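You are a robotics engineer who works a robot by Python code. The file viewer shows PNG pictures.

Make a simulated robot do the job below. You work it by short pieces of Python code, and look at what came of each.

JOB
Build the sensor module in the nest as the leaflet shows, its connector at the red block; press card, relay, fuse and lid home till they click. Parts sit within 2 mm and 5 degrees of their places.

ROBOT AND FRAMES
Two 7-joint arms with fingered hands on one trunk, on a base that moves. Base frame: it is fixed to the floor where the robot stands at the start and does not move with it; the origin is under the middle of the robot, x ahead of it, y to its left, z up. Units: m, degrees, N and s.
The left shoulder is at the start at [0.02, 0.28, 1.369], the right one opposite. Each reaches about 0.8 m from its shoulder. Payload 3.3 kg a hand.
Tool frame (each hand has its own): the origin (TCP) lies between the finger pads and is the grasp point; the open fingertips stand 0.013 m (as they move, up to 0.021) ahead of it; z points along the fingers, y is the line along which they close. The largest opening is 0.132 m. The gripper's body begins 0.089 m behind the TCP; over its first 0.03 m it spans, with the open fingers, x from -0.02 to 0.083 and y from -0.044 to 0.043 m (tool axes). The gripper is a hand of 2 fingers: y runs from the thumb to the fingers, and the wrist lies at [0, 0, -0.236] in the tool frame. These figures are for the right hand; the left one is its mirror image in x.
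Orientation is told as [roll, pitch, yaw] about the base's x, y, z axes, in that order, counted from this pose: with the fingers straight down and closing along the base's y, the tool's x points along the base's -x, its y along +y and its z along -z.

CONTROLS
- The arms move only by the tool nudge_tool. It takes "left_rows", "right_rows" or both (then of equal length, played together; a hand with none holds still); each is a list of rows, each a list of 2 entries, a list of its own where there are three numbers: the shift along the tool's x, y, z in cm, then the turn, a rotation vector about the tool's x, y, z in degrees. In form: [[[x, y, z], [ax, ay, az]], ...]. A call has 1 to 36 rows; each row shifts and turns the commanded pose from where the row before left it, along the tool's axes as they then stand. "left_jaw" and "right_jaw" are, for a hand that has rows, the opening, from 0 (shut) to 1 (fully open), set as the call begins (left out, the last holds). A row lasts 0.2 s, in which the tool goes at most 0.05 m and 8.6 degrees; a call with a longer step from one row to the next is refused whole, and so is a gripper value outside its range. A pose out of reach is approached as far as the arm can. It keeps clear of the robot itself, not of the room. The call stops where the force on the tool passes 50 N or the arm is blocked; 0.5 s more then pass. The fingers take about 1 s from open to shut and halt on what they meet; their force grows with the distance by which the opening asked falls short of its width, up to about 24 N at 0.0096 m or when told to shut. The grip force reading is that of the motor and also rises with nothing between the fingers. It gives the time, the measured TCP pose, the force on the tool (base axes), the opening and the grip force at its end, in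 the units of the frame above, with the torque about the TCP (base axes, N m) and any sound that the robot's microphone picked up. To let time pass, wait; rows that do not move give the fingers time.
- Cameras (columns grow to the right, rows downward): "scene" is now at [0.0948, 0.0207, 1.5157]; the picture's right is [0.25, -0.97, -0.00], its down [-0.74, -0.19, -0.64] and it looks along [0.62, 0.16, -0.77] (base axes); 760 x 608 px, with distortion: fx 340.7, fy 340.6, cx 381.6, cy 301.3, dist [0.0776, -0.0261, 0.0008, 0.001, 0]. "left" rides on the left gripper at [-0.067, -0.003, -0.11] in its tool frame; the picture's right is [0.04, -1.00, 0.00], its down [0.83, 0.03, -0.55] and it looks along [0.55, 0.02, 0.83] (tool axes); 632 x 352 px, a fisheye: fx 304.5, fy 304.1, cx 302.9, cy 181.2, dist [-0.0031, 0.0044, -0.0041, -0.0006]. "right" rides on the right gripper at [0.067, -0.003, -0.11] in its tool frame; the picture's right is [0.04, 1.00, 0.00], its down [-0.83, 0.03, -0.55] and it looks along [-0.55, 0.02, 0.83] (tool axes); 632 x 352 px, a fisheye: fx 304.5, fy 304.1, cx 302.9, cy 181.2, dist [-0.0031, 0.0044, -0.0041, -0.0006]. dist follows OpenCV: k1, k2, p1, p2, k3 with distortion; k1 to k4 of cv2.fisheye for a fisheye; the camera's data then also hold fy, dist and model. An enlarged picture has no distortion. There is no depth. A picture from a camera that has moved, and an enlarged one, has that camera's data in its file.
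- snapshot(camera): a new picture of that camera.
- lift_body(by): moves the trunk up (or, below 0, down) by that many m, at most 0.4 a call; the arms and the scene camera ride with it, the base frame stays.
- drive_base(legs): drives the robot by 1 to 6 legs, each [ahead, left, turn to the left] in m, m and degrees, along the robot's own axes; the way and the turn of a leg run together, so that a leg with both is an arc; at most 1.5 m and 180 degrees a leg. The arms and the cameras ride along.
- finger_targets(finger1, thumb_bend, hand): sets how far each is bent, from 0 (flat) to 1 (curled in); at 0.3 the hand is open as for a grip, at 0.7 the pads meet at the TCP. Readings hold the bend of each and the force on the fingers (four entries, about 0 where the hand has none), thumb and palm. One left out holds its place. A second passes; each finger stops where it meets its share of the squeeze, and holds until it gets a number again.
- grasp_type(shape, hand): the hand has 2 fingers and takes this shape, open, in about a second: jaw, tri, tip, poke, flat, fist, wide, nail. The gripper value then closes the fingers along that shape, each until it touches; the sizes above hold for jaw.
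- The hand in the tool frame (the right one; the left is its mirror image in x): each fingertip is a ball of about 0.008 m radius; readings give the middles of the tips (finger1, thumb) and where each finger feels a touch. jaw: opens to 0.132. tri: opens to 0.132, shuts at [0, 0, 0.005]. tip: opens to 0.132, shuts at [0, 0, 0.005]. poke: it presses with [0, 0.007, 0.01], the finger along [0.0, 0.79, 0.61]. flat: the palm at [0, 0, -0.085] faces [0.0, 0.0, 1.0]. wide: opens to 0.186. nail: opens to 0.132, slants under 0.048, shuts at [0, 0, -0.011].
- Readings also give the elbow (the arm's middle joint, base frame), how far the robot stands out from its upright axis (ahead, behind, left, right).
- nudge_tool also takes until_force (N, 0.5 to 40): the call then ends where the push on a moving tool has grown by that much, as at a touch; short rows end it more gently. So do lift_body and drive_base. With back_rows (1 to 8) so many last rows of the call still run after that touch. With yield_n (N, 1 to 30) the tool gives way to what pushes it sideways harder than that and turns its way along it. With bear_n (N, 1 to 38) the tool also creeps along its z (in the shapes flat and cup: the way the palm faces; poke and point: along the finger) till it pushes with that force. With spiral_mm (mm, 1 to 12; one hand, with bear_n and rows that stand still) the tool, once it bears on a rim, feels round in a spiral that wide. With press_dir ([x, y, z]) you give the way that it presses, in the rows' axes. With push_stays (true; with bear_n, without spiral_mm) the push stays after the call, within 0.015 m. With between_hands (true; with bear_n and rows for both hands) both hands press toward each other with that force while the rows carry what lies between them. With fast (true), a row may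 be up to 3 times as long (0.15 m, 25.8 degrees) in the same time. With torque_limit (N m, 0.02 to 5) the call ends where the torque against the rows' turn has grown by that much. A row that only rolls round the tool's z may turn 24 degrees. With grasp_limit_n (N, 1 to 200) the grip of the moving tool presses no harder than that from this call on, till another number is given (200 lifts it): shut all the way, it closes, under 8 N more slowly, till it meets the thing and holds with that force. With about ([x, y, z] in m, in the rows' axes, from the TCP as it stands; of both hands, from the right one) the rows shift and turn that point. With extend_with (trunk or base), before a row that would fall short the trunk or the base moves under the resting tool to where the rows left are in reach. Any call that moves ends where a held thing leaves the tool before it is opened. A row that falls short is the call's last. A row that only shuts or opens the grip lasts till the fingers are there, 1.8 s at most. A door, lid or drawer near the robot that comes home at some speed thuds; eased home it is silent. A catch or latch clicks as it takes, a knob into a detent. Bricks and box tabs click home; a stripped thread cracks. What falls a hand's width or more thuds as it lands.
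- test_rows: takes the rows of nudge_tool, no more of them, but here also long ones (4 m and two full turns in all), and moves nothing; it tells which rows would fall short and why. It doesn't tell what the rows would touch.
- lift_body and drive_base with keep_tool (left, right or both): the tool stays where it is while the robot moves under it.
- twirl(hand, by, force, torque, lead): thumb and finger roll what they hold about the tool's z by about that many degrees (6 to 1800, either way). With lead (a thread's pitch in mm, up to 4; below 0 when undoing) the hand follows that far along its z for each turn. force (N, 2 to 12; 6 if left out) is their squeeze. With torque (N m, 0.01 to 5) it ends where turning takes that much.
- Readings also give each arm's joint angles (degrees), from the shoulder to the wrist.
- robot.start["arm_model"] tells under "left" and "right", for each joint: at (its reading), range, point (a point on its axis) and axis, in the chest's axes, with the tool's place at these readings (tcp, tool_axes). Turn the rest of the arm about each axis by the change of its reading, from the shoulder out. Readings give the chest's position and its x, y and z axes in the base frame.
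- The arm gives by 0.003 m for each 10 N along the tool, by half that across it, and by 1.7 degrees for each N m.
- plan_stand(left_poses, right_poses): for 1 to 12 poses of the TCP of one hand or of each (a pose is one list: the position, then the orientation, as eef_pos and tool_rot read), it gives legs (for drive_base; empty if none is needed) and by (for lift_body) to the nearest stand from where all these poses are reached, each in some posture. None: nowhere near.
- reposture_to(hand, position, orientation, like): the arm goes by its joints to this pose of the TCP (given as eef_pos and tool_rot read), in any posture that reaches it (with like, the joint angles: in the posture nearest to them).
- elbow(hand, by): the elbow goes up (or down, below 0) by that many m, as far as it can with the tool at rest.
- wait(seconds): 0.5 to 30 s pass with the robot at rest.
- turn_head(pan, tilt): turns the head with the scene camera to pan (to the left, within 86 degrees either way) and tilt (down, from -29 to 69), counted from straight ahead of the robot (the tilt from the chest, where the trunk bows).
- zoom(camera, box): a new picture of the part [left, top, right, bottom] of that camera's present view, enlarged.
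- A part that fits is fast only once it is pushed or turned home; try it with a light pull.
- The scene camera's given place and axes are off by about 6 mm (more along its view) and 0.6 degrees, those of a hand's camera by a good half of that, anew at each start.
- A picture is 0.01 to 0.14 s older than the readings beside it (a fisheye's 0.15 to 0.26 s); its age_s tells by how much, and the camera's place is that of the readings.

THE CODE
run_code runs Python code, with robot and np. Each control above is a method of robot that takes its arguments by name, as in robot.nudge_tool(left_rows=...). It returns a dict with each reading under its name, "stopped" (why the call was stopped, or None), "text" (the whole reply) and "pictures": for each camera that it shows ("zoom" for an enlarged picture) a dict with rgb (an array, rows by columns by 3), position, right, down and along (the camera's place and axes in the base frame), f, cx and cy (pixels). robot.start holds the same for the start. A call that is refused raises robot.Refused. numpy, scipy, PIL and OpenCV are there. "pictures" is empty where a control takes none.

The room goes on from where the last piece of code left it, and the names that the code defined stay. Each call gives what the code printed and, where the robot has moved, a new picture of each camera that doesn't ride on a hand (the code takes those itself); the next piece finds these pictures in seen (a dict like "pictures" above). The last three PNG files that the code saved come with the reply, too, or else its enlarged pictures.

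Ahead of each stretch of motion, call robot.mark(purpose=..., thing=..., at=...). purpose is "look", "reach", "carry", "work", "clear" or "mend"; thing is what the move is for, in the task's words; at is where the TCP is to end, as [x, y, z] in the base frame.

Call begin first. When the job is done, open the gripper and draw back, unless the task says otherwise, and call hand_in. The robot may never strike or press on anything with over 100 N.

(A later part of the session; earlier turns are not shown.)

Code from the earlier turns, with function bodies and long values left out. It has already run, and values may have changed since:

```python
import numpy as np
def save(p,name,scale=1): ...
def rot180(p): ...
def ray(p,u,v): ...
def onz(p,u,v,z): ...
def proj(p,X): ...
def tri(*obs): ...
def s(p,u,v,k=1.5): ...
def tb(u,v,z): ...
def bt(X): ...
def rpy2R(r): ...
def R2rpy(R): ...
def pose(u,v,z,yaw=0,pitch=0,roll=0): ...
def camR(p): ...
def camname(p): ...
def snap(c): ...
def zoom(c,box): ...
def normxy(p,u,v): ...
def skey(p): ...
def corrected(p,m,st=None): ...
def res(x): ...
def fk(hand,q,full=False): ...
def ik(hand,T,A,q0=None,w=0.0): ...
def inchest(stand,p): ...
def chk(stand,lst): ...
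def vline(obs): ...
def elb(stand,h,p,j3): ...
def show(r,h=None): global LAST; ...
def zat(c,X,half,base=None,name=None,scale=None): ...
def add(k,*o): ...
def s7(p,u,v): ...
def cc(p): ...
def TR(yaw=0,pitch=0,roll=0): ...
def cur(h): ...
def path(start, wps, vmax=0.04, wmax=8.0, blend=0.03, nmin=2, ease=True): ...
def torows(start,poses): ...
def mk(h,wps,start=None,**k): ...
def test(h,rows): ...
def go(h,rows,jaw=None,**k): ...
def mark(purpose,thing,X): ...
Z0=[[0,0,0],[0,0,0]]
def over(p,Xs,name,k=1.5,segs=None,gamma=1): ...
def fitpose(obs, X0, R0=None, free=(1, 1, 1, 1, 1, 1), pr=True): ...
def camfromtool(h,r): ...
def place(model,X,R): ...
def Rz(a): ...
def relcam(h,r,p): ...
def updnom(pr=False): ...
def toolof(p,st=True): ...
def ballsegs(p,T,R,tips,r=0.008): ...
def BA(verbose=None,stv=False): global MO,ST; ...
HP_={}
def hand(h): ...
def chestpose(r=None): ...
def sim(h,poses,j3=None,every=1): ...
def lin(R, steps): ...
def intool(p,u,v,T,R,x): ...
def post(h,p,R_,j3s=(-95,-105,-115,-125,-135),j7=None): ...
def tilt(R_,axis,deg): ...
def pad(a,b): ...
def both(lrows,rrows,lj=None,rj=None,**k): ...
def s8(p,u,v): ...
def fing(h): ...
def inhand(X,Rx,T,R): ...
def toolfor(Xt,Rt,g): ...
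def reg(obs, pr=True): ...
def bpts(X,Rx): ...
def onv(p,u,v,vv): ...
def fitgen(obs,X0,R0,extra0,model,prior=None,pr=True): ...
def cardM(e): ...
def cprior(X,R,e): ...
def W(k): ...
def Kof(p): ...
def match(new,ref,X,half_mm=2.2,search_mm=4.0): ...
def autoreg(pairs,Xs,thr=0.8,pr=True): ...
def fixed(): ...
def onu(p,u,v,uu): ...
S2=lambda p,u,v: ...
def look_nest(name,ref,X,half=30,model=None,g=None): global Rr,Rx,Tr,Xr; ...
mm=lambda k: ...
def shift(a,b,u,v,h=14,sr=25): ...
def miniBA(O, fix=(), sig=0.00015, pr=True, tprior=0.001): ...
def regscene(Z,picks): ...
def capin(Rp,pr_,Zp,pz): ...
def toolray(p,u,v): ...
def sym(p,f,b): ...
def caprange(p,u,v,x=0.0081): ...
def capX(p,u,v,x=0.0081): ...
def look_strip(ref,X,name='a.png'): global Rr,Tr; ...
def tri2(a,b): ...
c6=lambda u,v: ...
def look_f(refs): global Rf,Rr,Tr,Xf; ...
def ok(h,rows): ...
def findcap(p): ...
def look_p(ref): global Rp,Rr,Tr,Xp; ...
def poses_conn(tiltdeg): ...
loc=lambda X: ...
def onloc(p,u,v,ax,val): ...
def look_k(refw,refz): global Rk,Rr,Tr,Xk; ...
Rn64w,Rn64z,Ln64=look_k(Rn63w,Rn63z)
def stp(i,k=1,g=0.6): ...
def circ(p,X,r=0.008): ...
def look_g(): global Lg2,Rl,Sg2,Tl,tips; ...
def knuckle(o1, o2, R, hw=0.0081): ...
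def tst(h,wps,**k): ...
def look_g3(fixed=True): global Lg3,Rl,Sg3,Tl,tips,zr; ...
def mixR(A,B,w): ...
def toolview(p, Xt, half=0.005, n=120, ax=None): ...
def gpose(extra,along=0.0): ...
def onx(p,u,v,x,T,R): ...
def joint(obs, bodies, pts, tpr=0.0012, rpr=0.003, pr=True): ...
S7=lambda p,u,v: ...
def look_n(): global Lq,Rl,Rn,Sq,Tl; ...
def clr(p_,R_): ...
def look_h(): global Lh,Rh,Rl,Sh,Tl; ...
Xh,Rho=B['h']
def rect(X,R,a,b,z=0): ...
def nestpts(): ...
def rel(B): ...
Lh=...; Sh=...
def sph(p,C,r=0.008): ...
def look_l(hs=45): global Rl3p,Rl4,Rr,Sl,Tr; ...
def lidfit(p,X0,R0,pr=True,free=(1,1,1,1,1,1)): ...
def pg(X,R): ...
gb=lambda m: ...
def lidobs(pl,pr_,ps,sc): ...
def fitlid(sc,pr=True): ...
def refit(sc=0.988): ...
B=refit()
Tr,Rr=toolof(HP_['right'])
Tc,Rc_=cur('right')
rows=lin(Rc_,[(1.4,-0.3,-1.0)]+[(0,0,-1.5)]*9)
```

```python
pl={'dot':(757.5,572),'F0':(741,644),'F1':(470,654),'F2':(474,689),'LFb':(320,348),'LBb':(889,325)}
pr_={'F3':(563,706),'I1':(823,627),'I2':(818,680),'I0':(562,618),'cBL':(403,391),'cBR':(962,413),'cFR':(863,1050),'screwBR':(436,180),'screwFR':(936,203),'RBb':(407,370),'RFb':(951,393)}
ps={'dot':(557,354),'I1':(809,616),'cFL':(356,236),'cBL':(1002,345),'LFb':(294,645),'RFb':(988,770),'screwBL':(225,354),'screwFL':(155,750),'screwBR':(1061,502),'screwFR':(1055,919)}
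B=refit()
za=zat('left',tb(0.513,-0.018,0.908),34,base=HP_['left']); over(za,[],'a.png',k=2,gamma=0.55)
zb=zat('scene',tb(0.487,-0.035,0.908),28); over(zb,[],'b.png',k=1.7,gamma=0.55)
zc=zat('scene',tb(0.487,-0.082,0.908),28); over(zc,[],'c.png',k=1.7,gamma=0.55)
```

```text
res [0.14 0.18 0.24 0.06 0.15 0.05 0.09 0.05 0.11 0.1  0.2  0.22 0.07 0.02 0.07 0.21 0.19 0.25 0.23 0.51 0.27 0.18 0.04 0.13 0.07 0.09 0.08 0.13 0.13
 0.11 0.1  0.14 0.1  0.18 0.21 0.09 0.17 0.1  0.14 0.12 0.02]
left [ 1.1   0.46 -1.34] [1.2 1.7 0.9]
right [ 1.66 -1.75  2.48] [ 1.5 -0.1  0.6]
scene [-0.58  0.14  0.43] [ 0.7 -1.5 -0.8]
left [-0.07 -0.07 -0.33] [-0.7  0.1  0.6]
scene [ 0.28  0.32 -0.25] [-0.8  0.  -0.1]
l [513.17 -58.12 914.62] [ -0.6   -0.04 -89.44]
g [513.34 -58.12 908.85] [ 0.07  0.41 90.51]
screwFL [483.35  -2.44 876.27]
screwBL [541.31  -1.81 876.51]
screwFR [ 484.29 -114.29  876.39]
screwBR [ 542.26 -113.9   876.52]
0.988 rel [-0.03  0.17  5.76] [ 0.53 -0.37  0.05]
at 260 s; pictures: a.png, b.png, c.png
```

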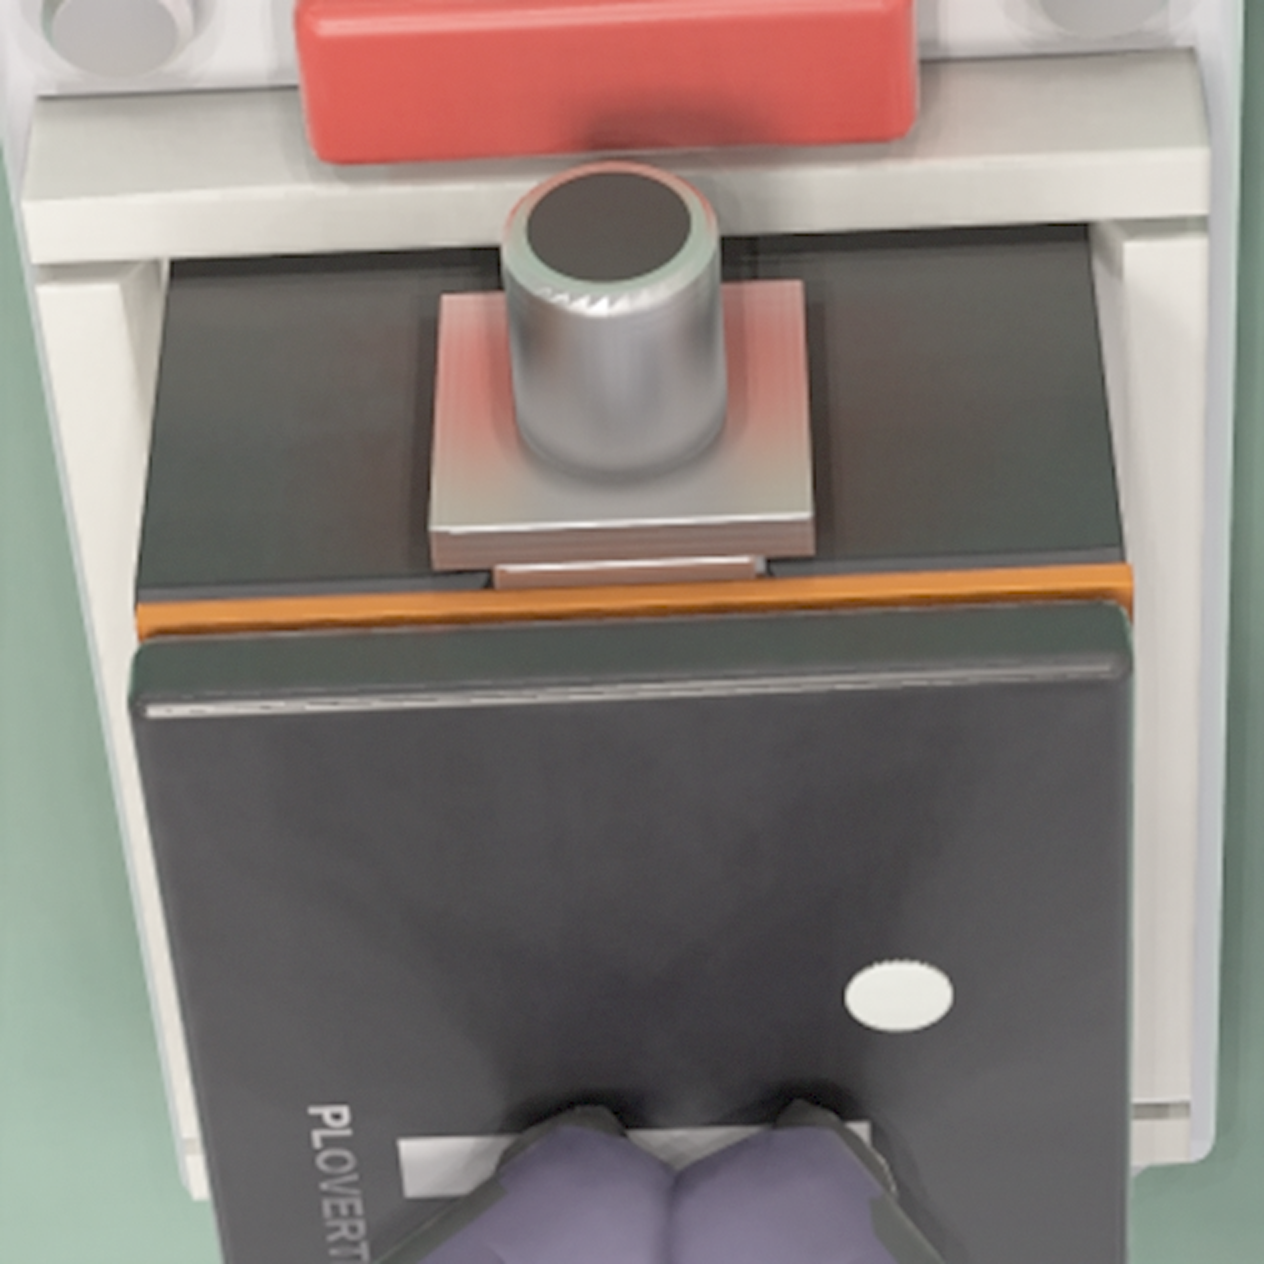

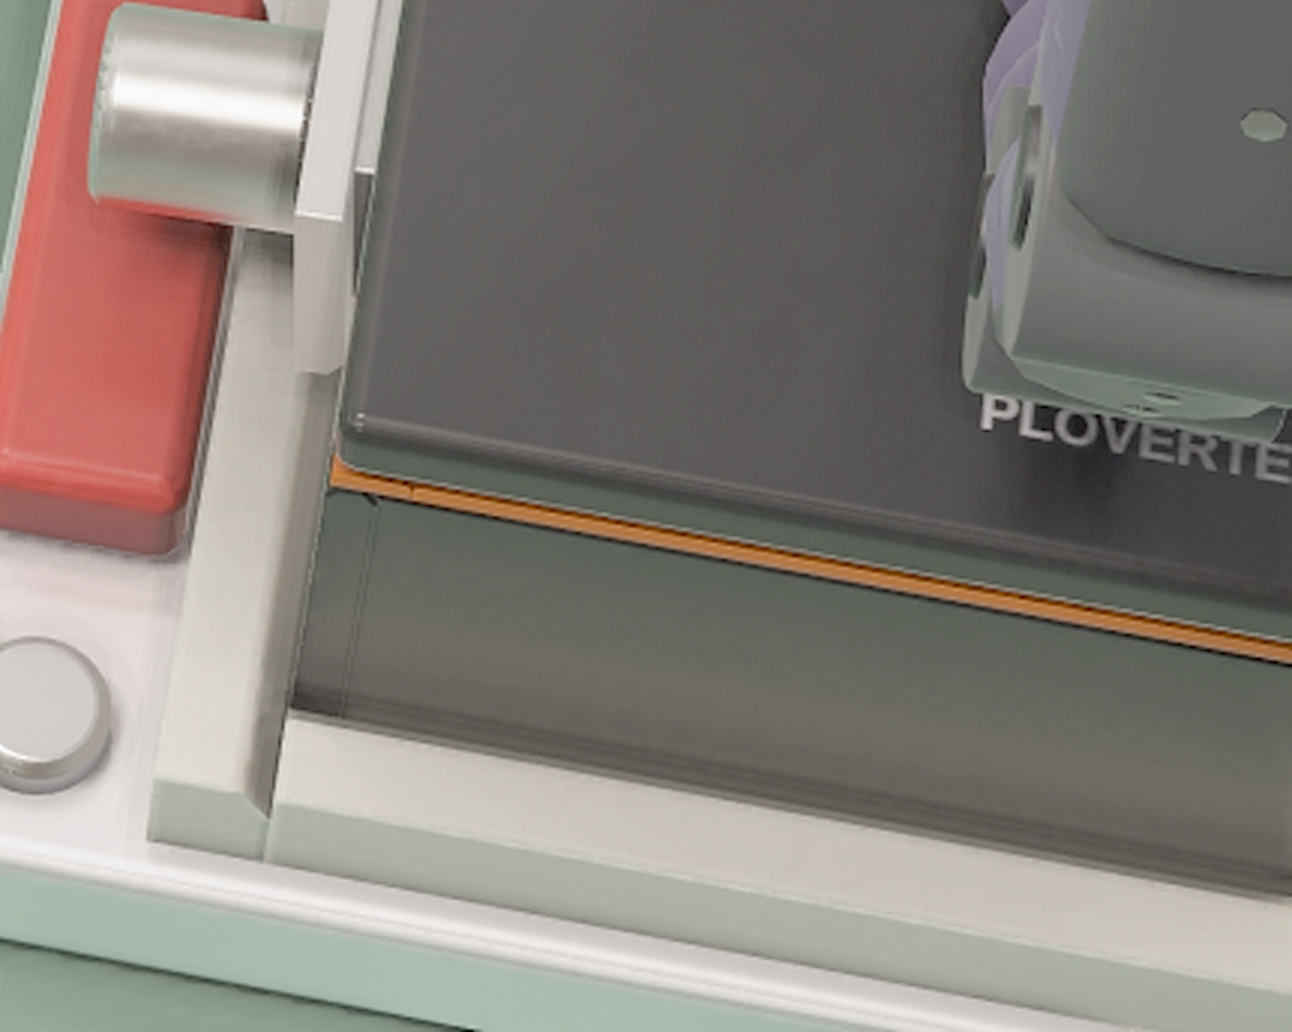

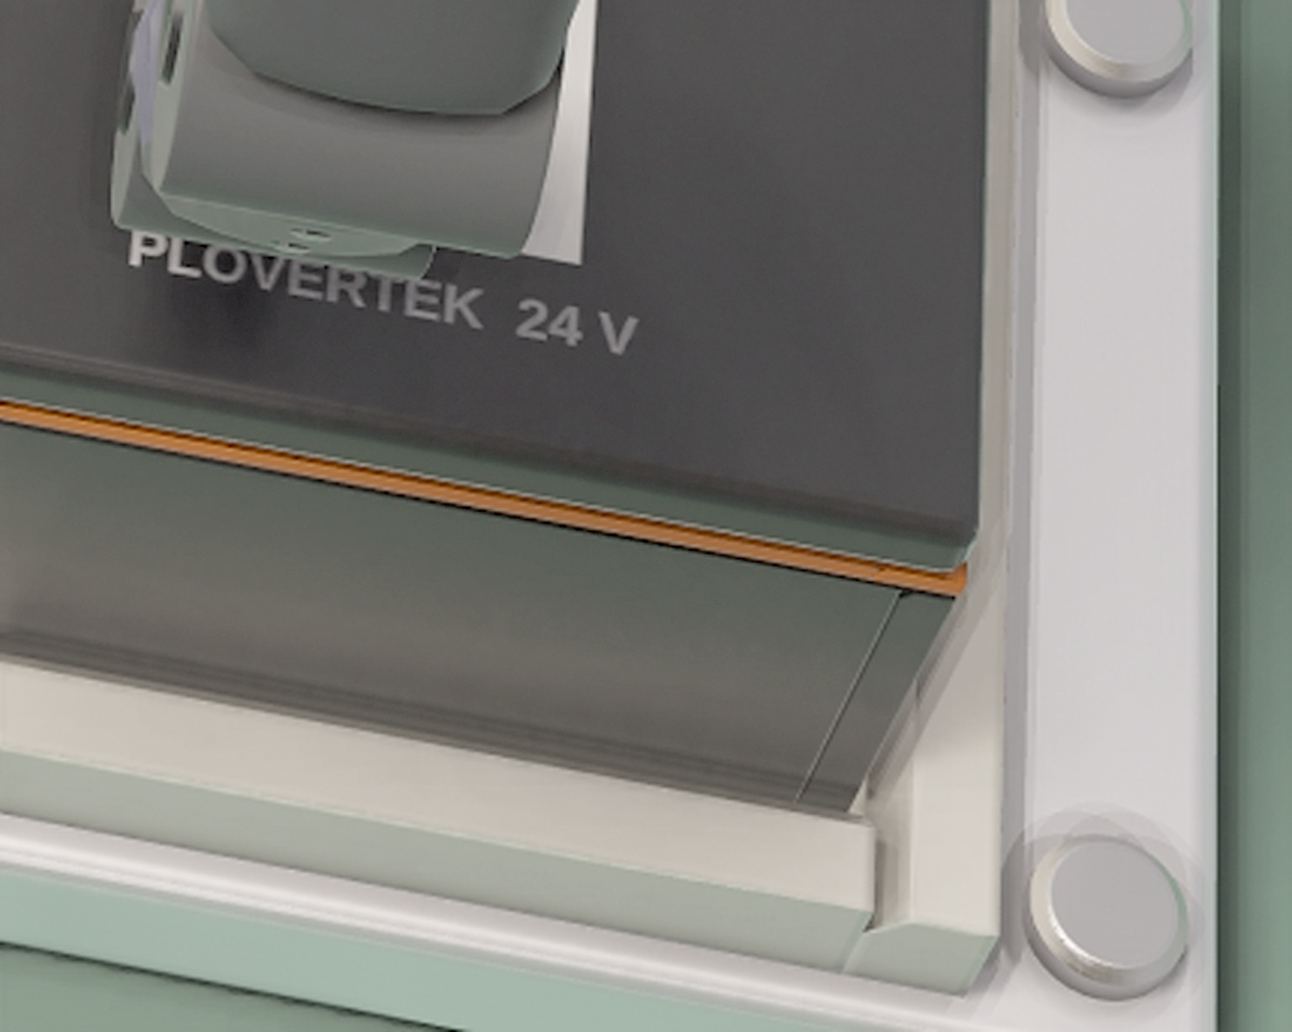

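```python
zd=zat('scene',tb(0.508,-0.014,0.899),22); over(zd,[],'a.png',k=1.7,gamma=0.8)
print(skey(zd)==skey(Sh),skey(za)==skey(Lh))
for n,a,b in (('top outer front',(430,528),(297,215)),('bottom outer front',(441,295),(297,370)),('top inner front',(432,570),(342,220))):
    X,e=tri((cc(za),*S2(za,*a)[1:]),(cc(zb),*S7(zb,*b)[1:])); print(n,np.round(Rho.T@(X-(B['g'][0]-[0,0,0.0015]))*1000,2),e)
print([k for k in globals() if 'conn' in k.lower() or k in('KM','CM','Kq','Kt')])
over(Ln64,[],'b.png',k=1.5,gamma=0.6)
```

```text
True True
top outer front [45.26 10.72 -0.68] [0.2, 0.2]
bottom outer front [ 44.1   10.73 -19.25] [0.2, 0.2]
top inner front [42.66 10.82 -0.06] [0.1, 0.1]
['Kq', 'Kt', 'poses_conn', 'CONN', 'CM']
at 260 s; pictures: a.png, b.png
```

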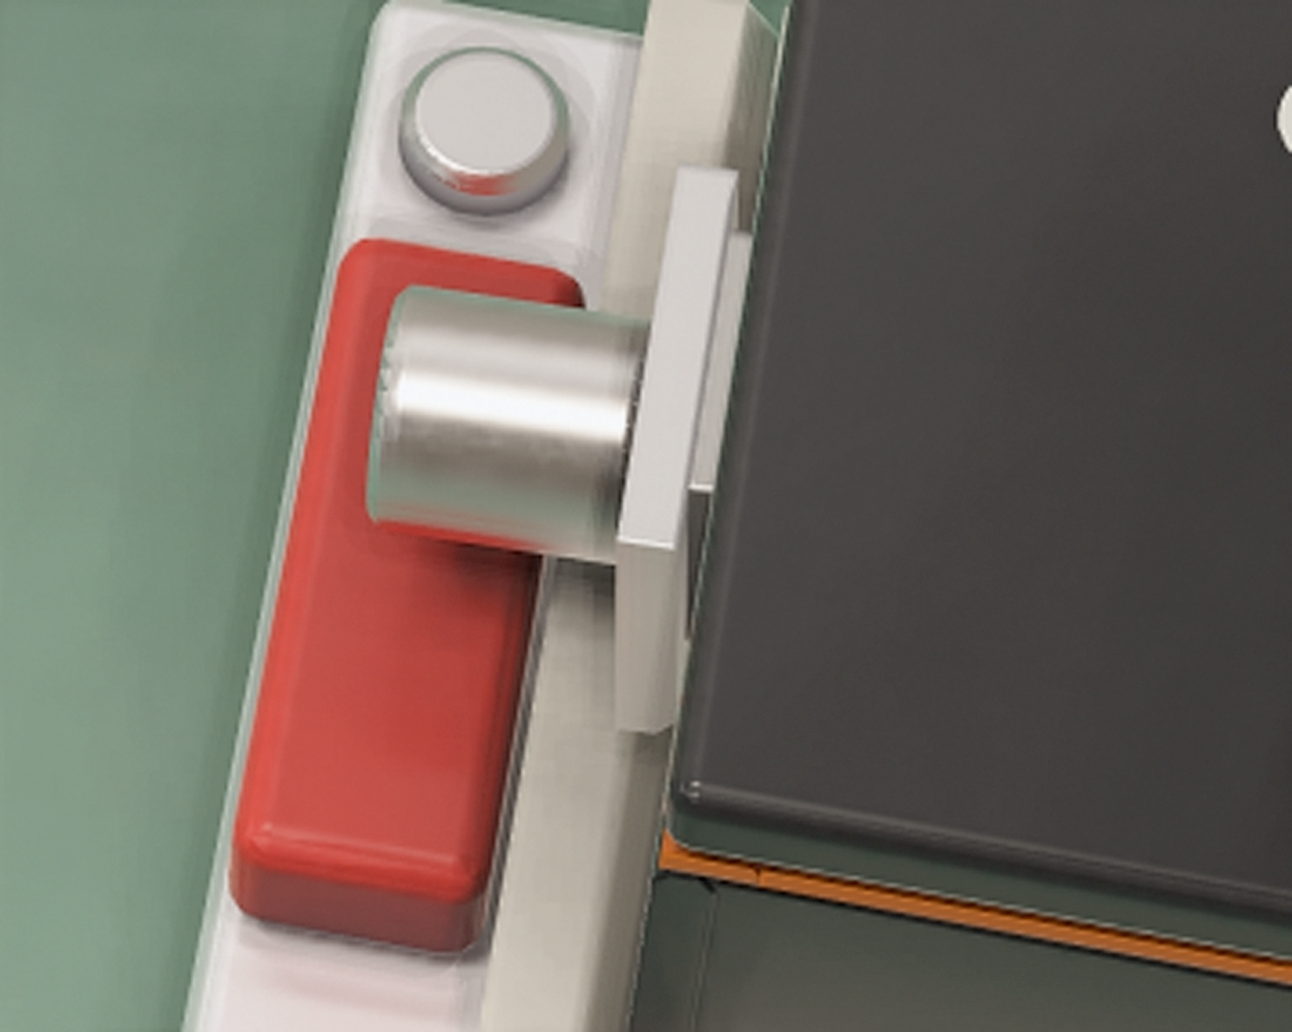

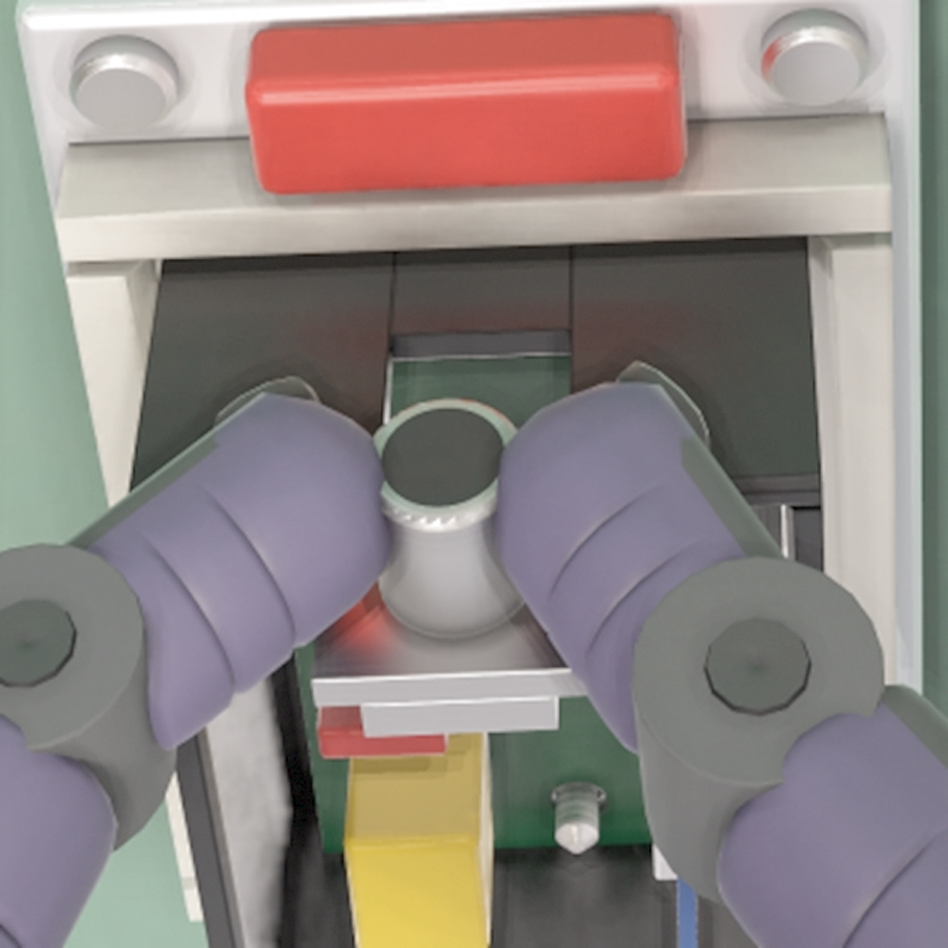

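```python
Xr=B['g'][0]-[0,0,0.0015]
def onplane(p,u,v,X0,n):
    o,d=ray(cc(p),u,v); return o+d*((X0-o)@n)/(d@n)
Y=Xr+Rho@np.array([0,0.0107,0])
a=Rho.T@(onplane(*S7(zd,618,540),Y,Rho[:,1])-Xr)*1000; b=Rho.T@(onplane(*S7(zd,616,729),Y,Rho[:,1])-Xr)*1000
print(a,b,'lean',np.degrees(np.arctan2(a[0]-b[0],a[2]-b[2])))
Y=Xr+Rho@np.array([0,0.0274,0])
a=Rho.T@(onplane(*S7(zb,329,490),Y,Rho[:,1])-Xr)*1000; b=Rho.T@(onplane(*S7(zb,292,705),Y,Rho[:,1])-Xr)*1000
print(a,b,'housing edge lean',np.degrees(np.arctan2(a[0]-b[0],a[2]-b[2])))
st=cur('right'); Tend=tb(0.50,-0.23,1.02)
rr=mk('right',[(st[0]+[0,0,0.04],st[1]),(Tend,TR(90))],vmax=0.035,blend=0.035)
stl=cur('left'); lr=mk('left',[(tb(0.49,0.14,1.02),TR(90))],vmax=0.01)
if ok('right',rr) and ok('left',lr):
    mark('clear','sensor module',Tend)
    both(lr,rr,lj=0.7,rj=0.7)
    show(robot.wait(seconds=0.5))
    hand('left'); hand('right')
    Lf=zat('left',tb(0.513,-0.058,0.900),55,base=HP_['left']); Rf=zat('right',tb(0.513,-0.058,0.900),55,base=HP_['right']); Sf=zat('scene',tb(0.513,-0.058,0.903),60)
    over(Lf,[],'a.png',k=2,gamma=0.55); over(Rf,[],'b.png',k=2,gamma=0.55); over(Sf,[],'c.png',k=1.7,gamma=0.55)
```

```text
[45.2195 10.7    -0.2083] [ 44.1335  10.7    -18.9917] lean 3.3091927968592336
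[40.9724 27.4    -0.0789] [ 41.3194  27.4    -27.8363] housing edge lean -0.7162463111797702
10 rows: every row is in reach
9 rows: every row is in reach
t 262.9 stopped: None
  left tab [0.4906 0.1373 1.0216] rot [ 0.2  -0.2  89.85] F [-1.0, -0.1, 0.6] M [0.0, -0.03, 0.0] w 0.092 gf 0.1
    q [136.7, 26.1, -105.9, 124.0, -71.0, 35.6, 11.3] elbow [0.4232 0.3432 1.3546] tips [[0.0, 0.0535, 0.0051], [0.0003, -0.0549, 0.0052]]
  right tab [ 0.4978 -0.2276  1.0189] rot [ 0.2   0.4  90.05] F [-0.4, 0.6, -0.3] M [0.0, 0.0, 0.0] w 0.0893 gf 0.1
    q [135.8, 22.8, -109.7, 115.8, -71.1, 35.4, -1.5] elbow [ 0.3904 -0.4137  1.3529] tips [[0.0004, 0.0548, 0.0055], [-0.0003, -0.0542, 0.0046]]
   ["left joints allow a turn about the tool's z of: [180.0, -160.0]", "right joints allow a turn about the tool's z of: [170.0, -170.0]", 'stops so far: 1']
   chest [ 0.1857 -0.031   1.1654]
t 263.4 stopped: None
  left tab [0.4905 0.1373 1.0216] rot [ 0.1  -0.2  89.85] F [0.7, -0.1, 0.6] M [0.01, -0.04, -0.03] w 0.092 gf 0.0
    q [136.8, 26.1, -105.9, 124.0, -71.0, 35.6, 11.3] elbow [0.4199 0.3402 1.3529] tips [[0.0, 0.0535, 0.0051], [0.0003, -0.0549, 0.0052]]
  right tab [ 0.4977 -0.2274  1.0188] rot [ 0.2   0.4  90.05] F [-0.2, 0.7, 0.3] M [-0.01, 0.01, 0.0] w 0.0893 gf 0.0
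    q [135.7, 22.7, -109.7, 115.8, -71.1, 35.3, -1.4] elbow [ 0.3904 -0.4137  1.3529] tips [[0.0004, 0.0548, 0.0055], [-0.0003, -0.0542, 0.0046]]
   ['stops so far: 1']
   chest [ 0.1856 -0.0309  1.1654]
at 263 s; pictures: scene, a.png, b.png, c.png
```

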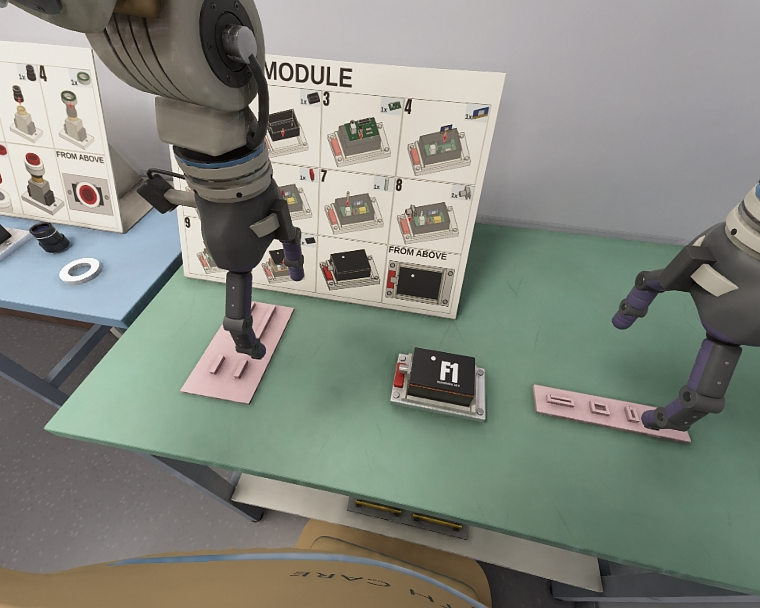

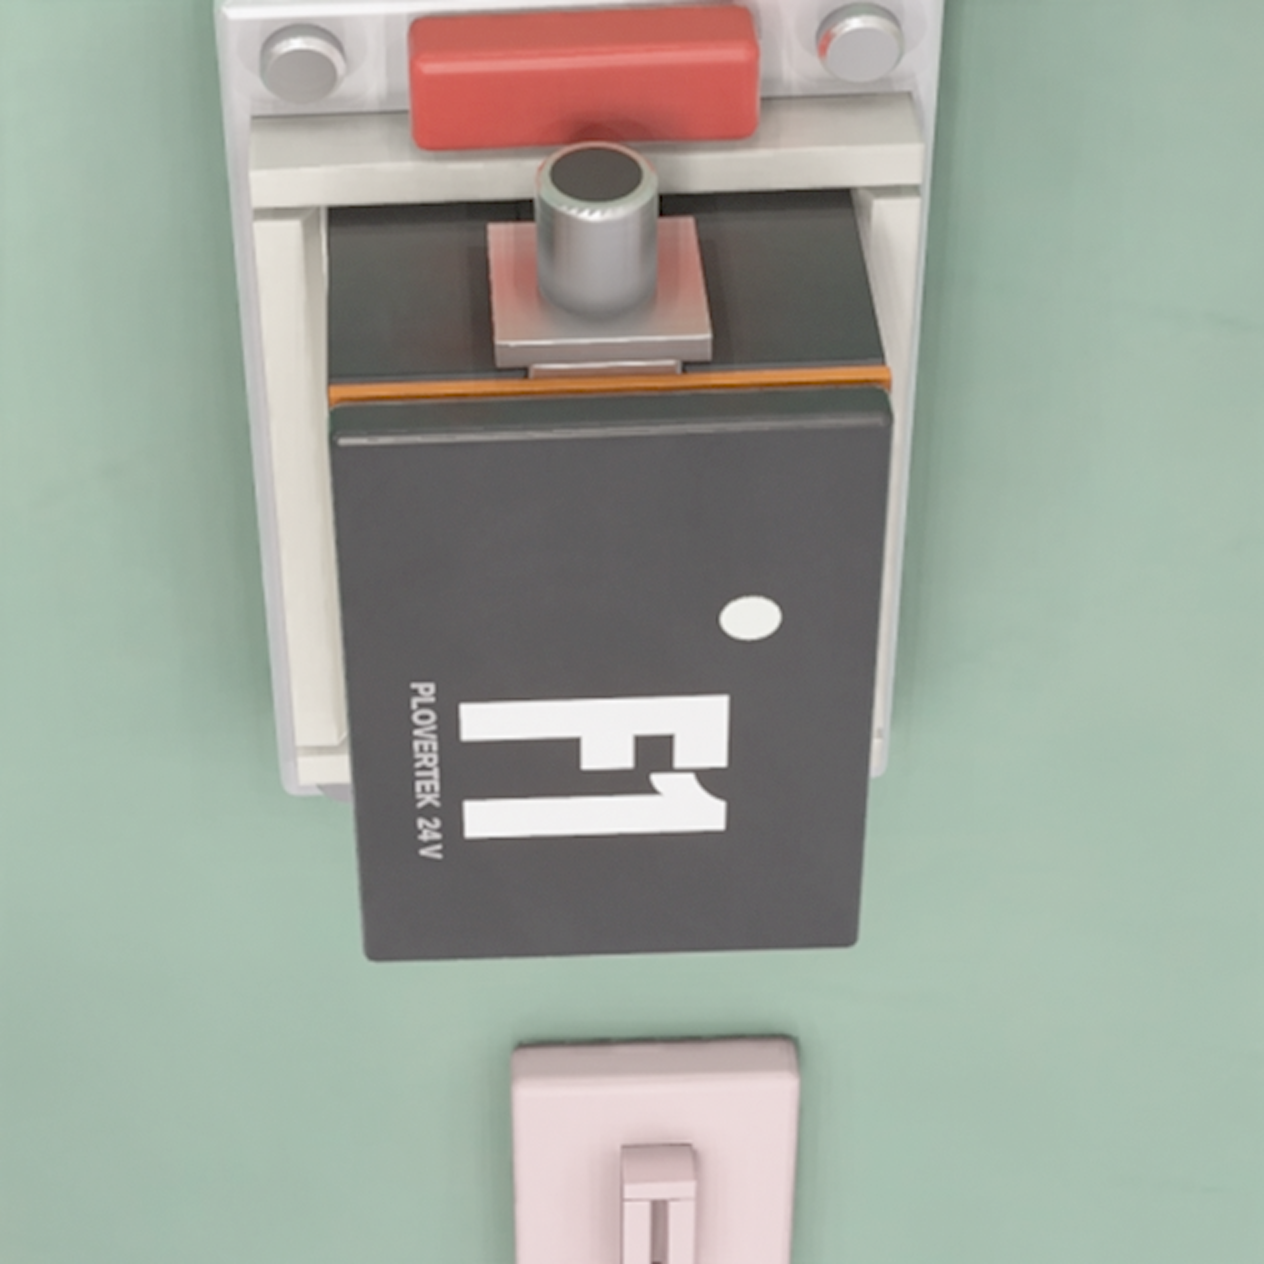

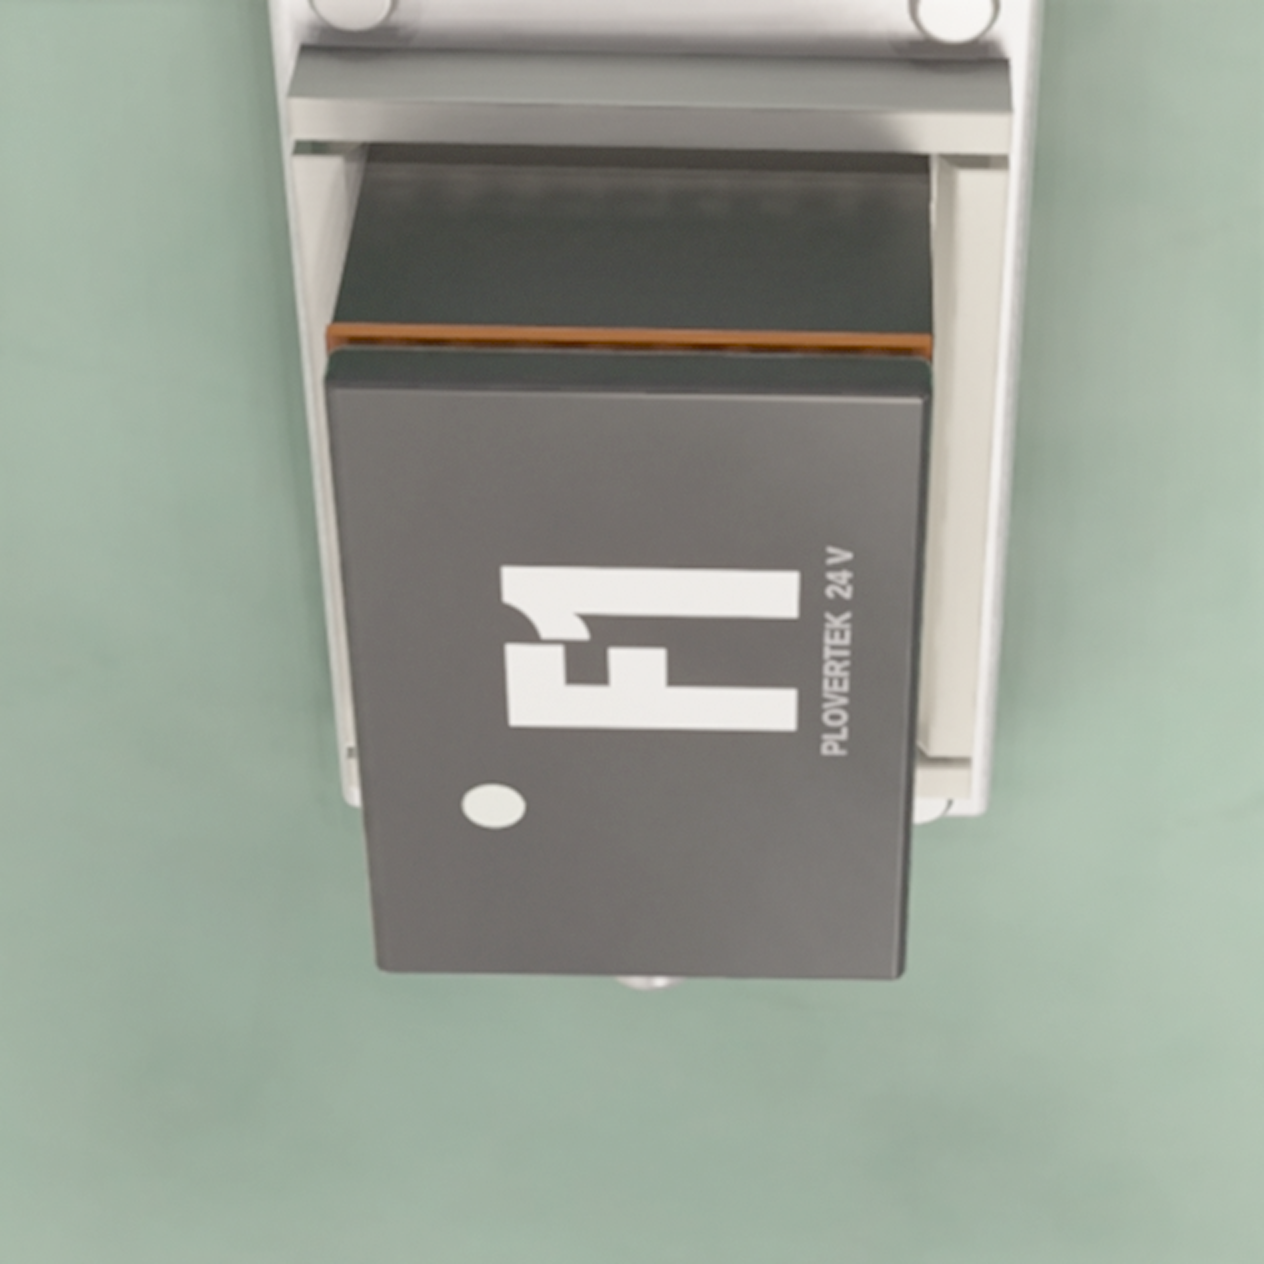

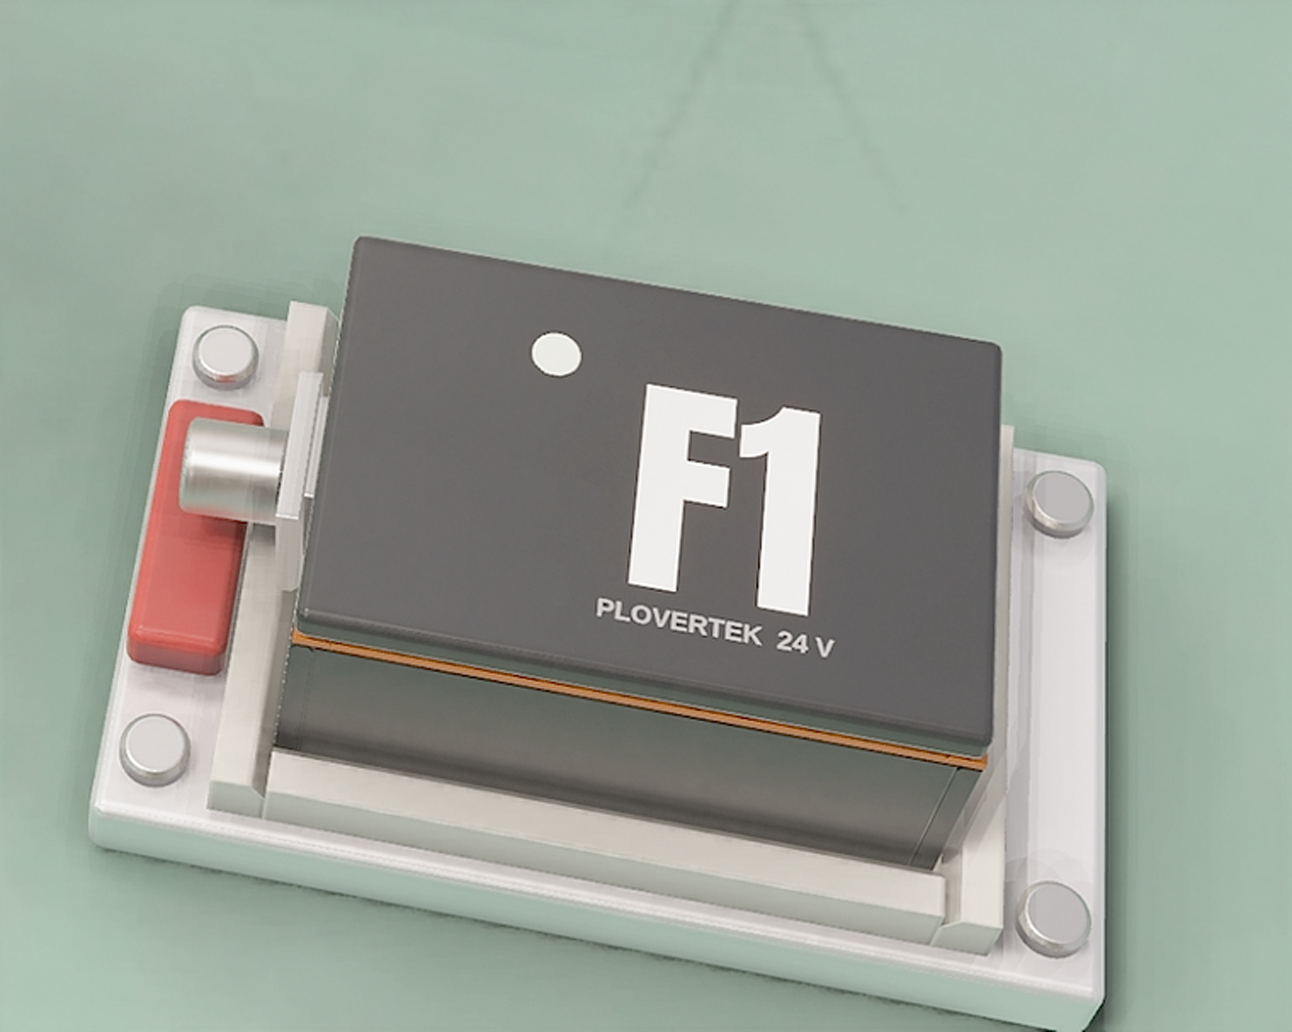

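Request:
hand_in()

```text
Handed in.
```

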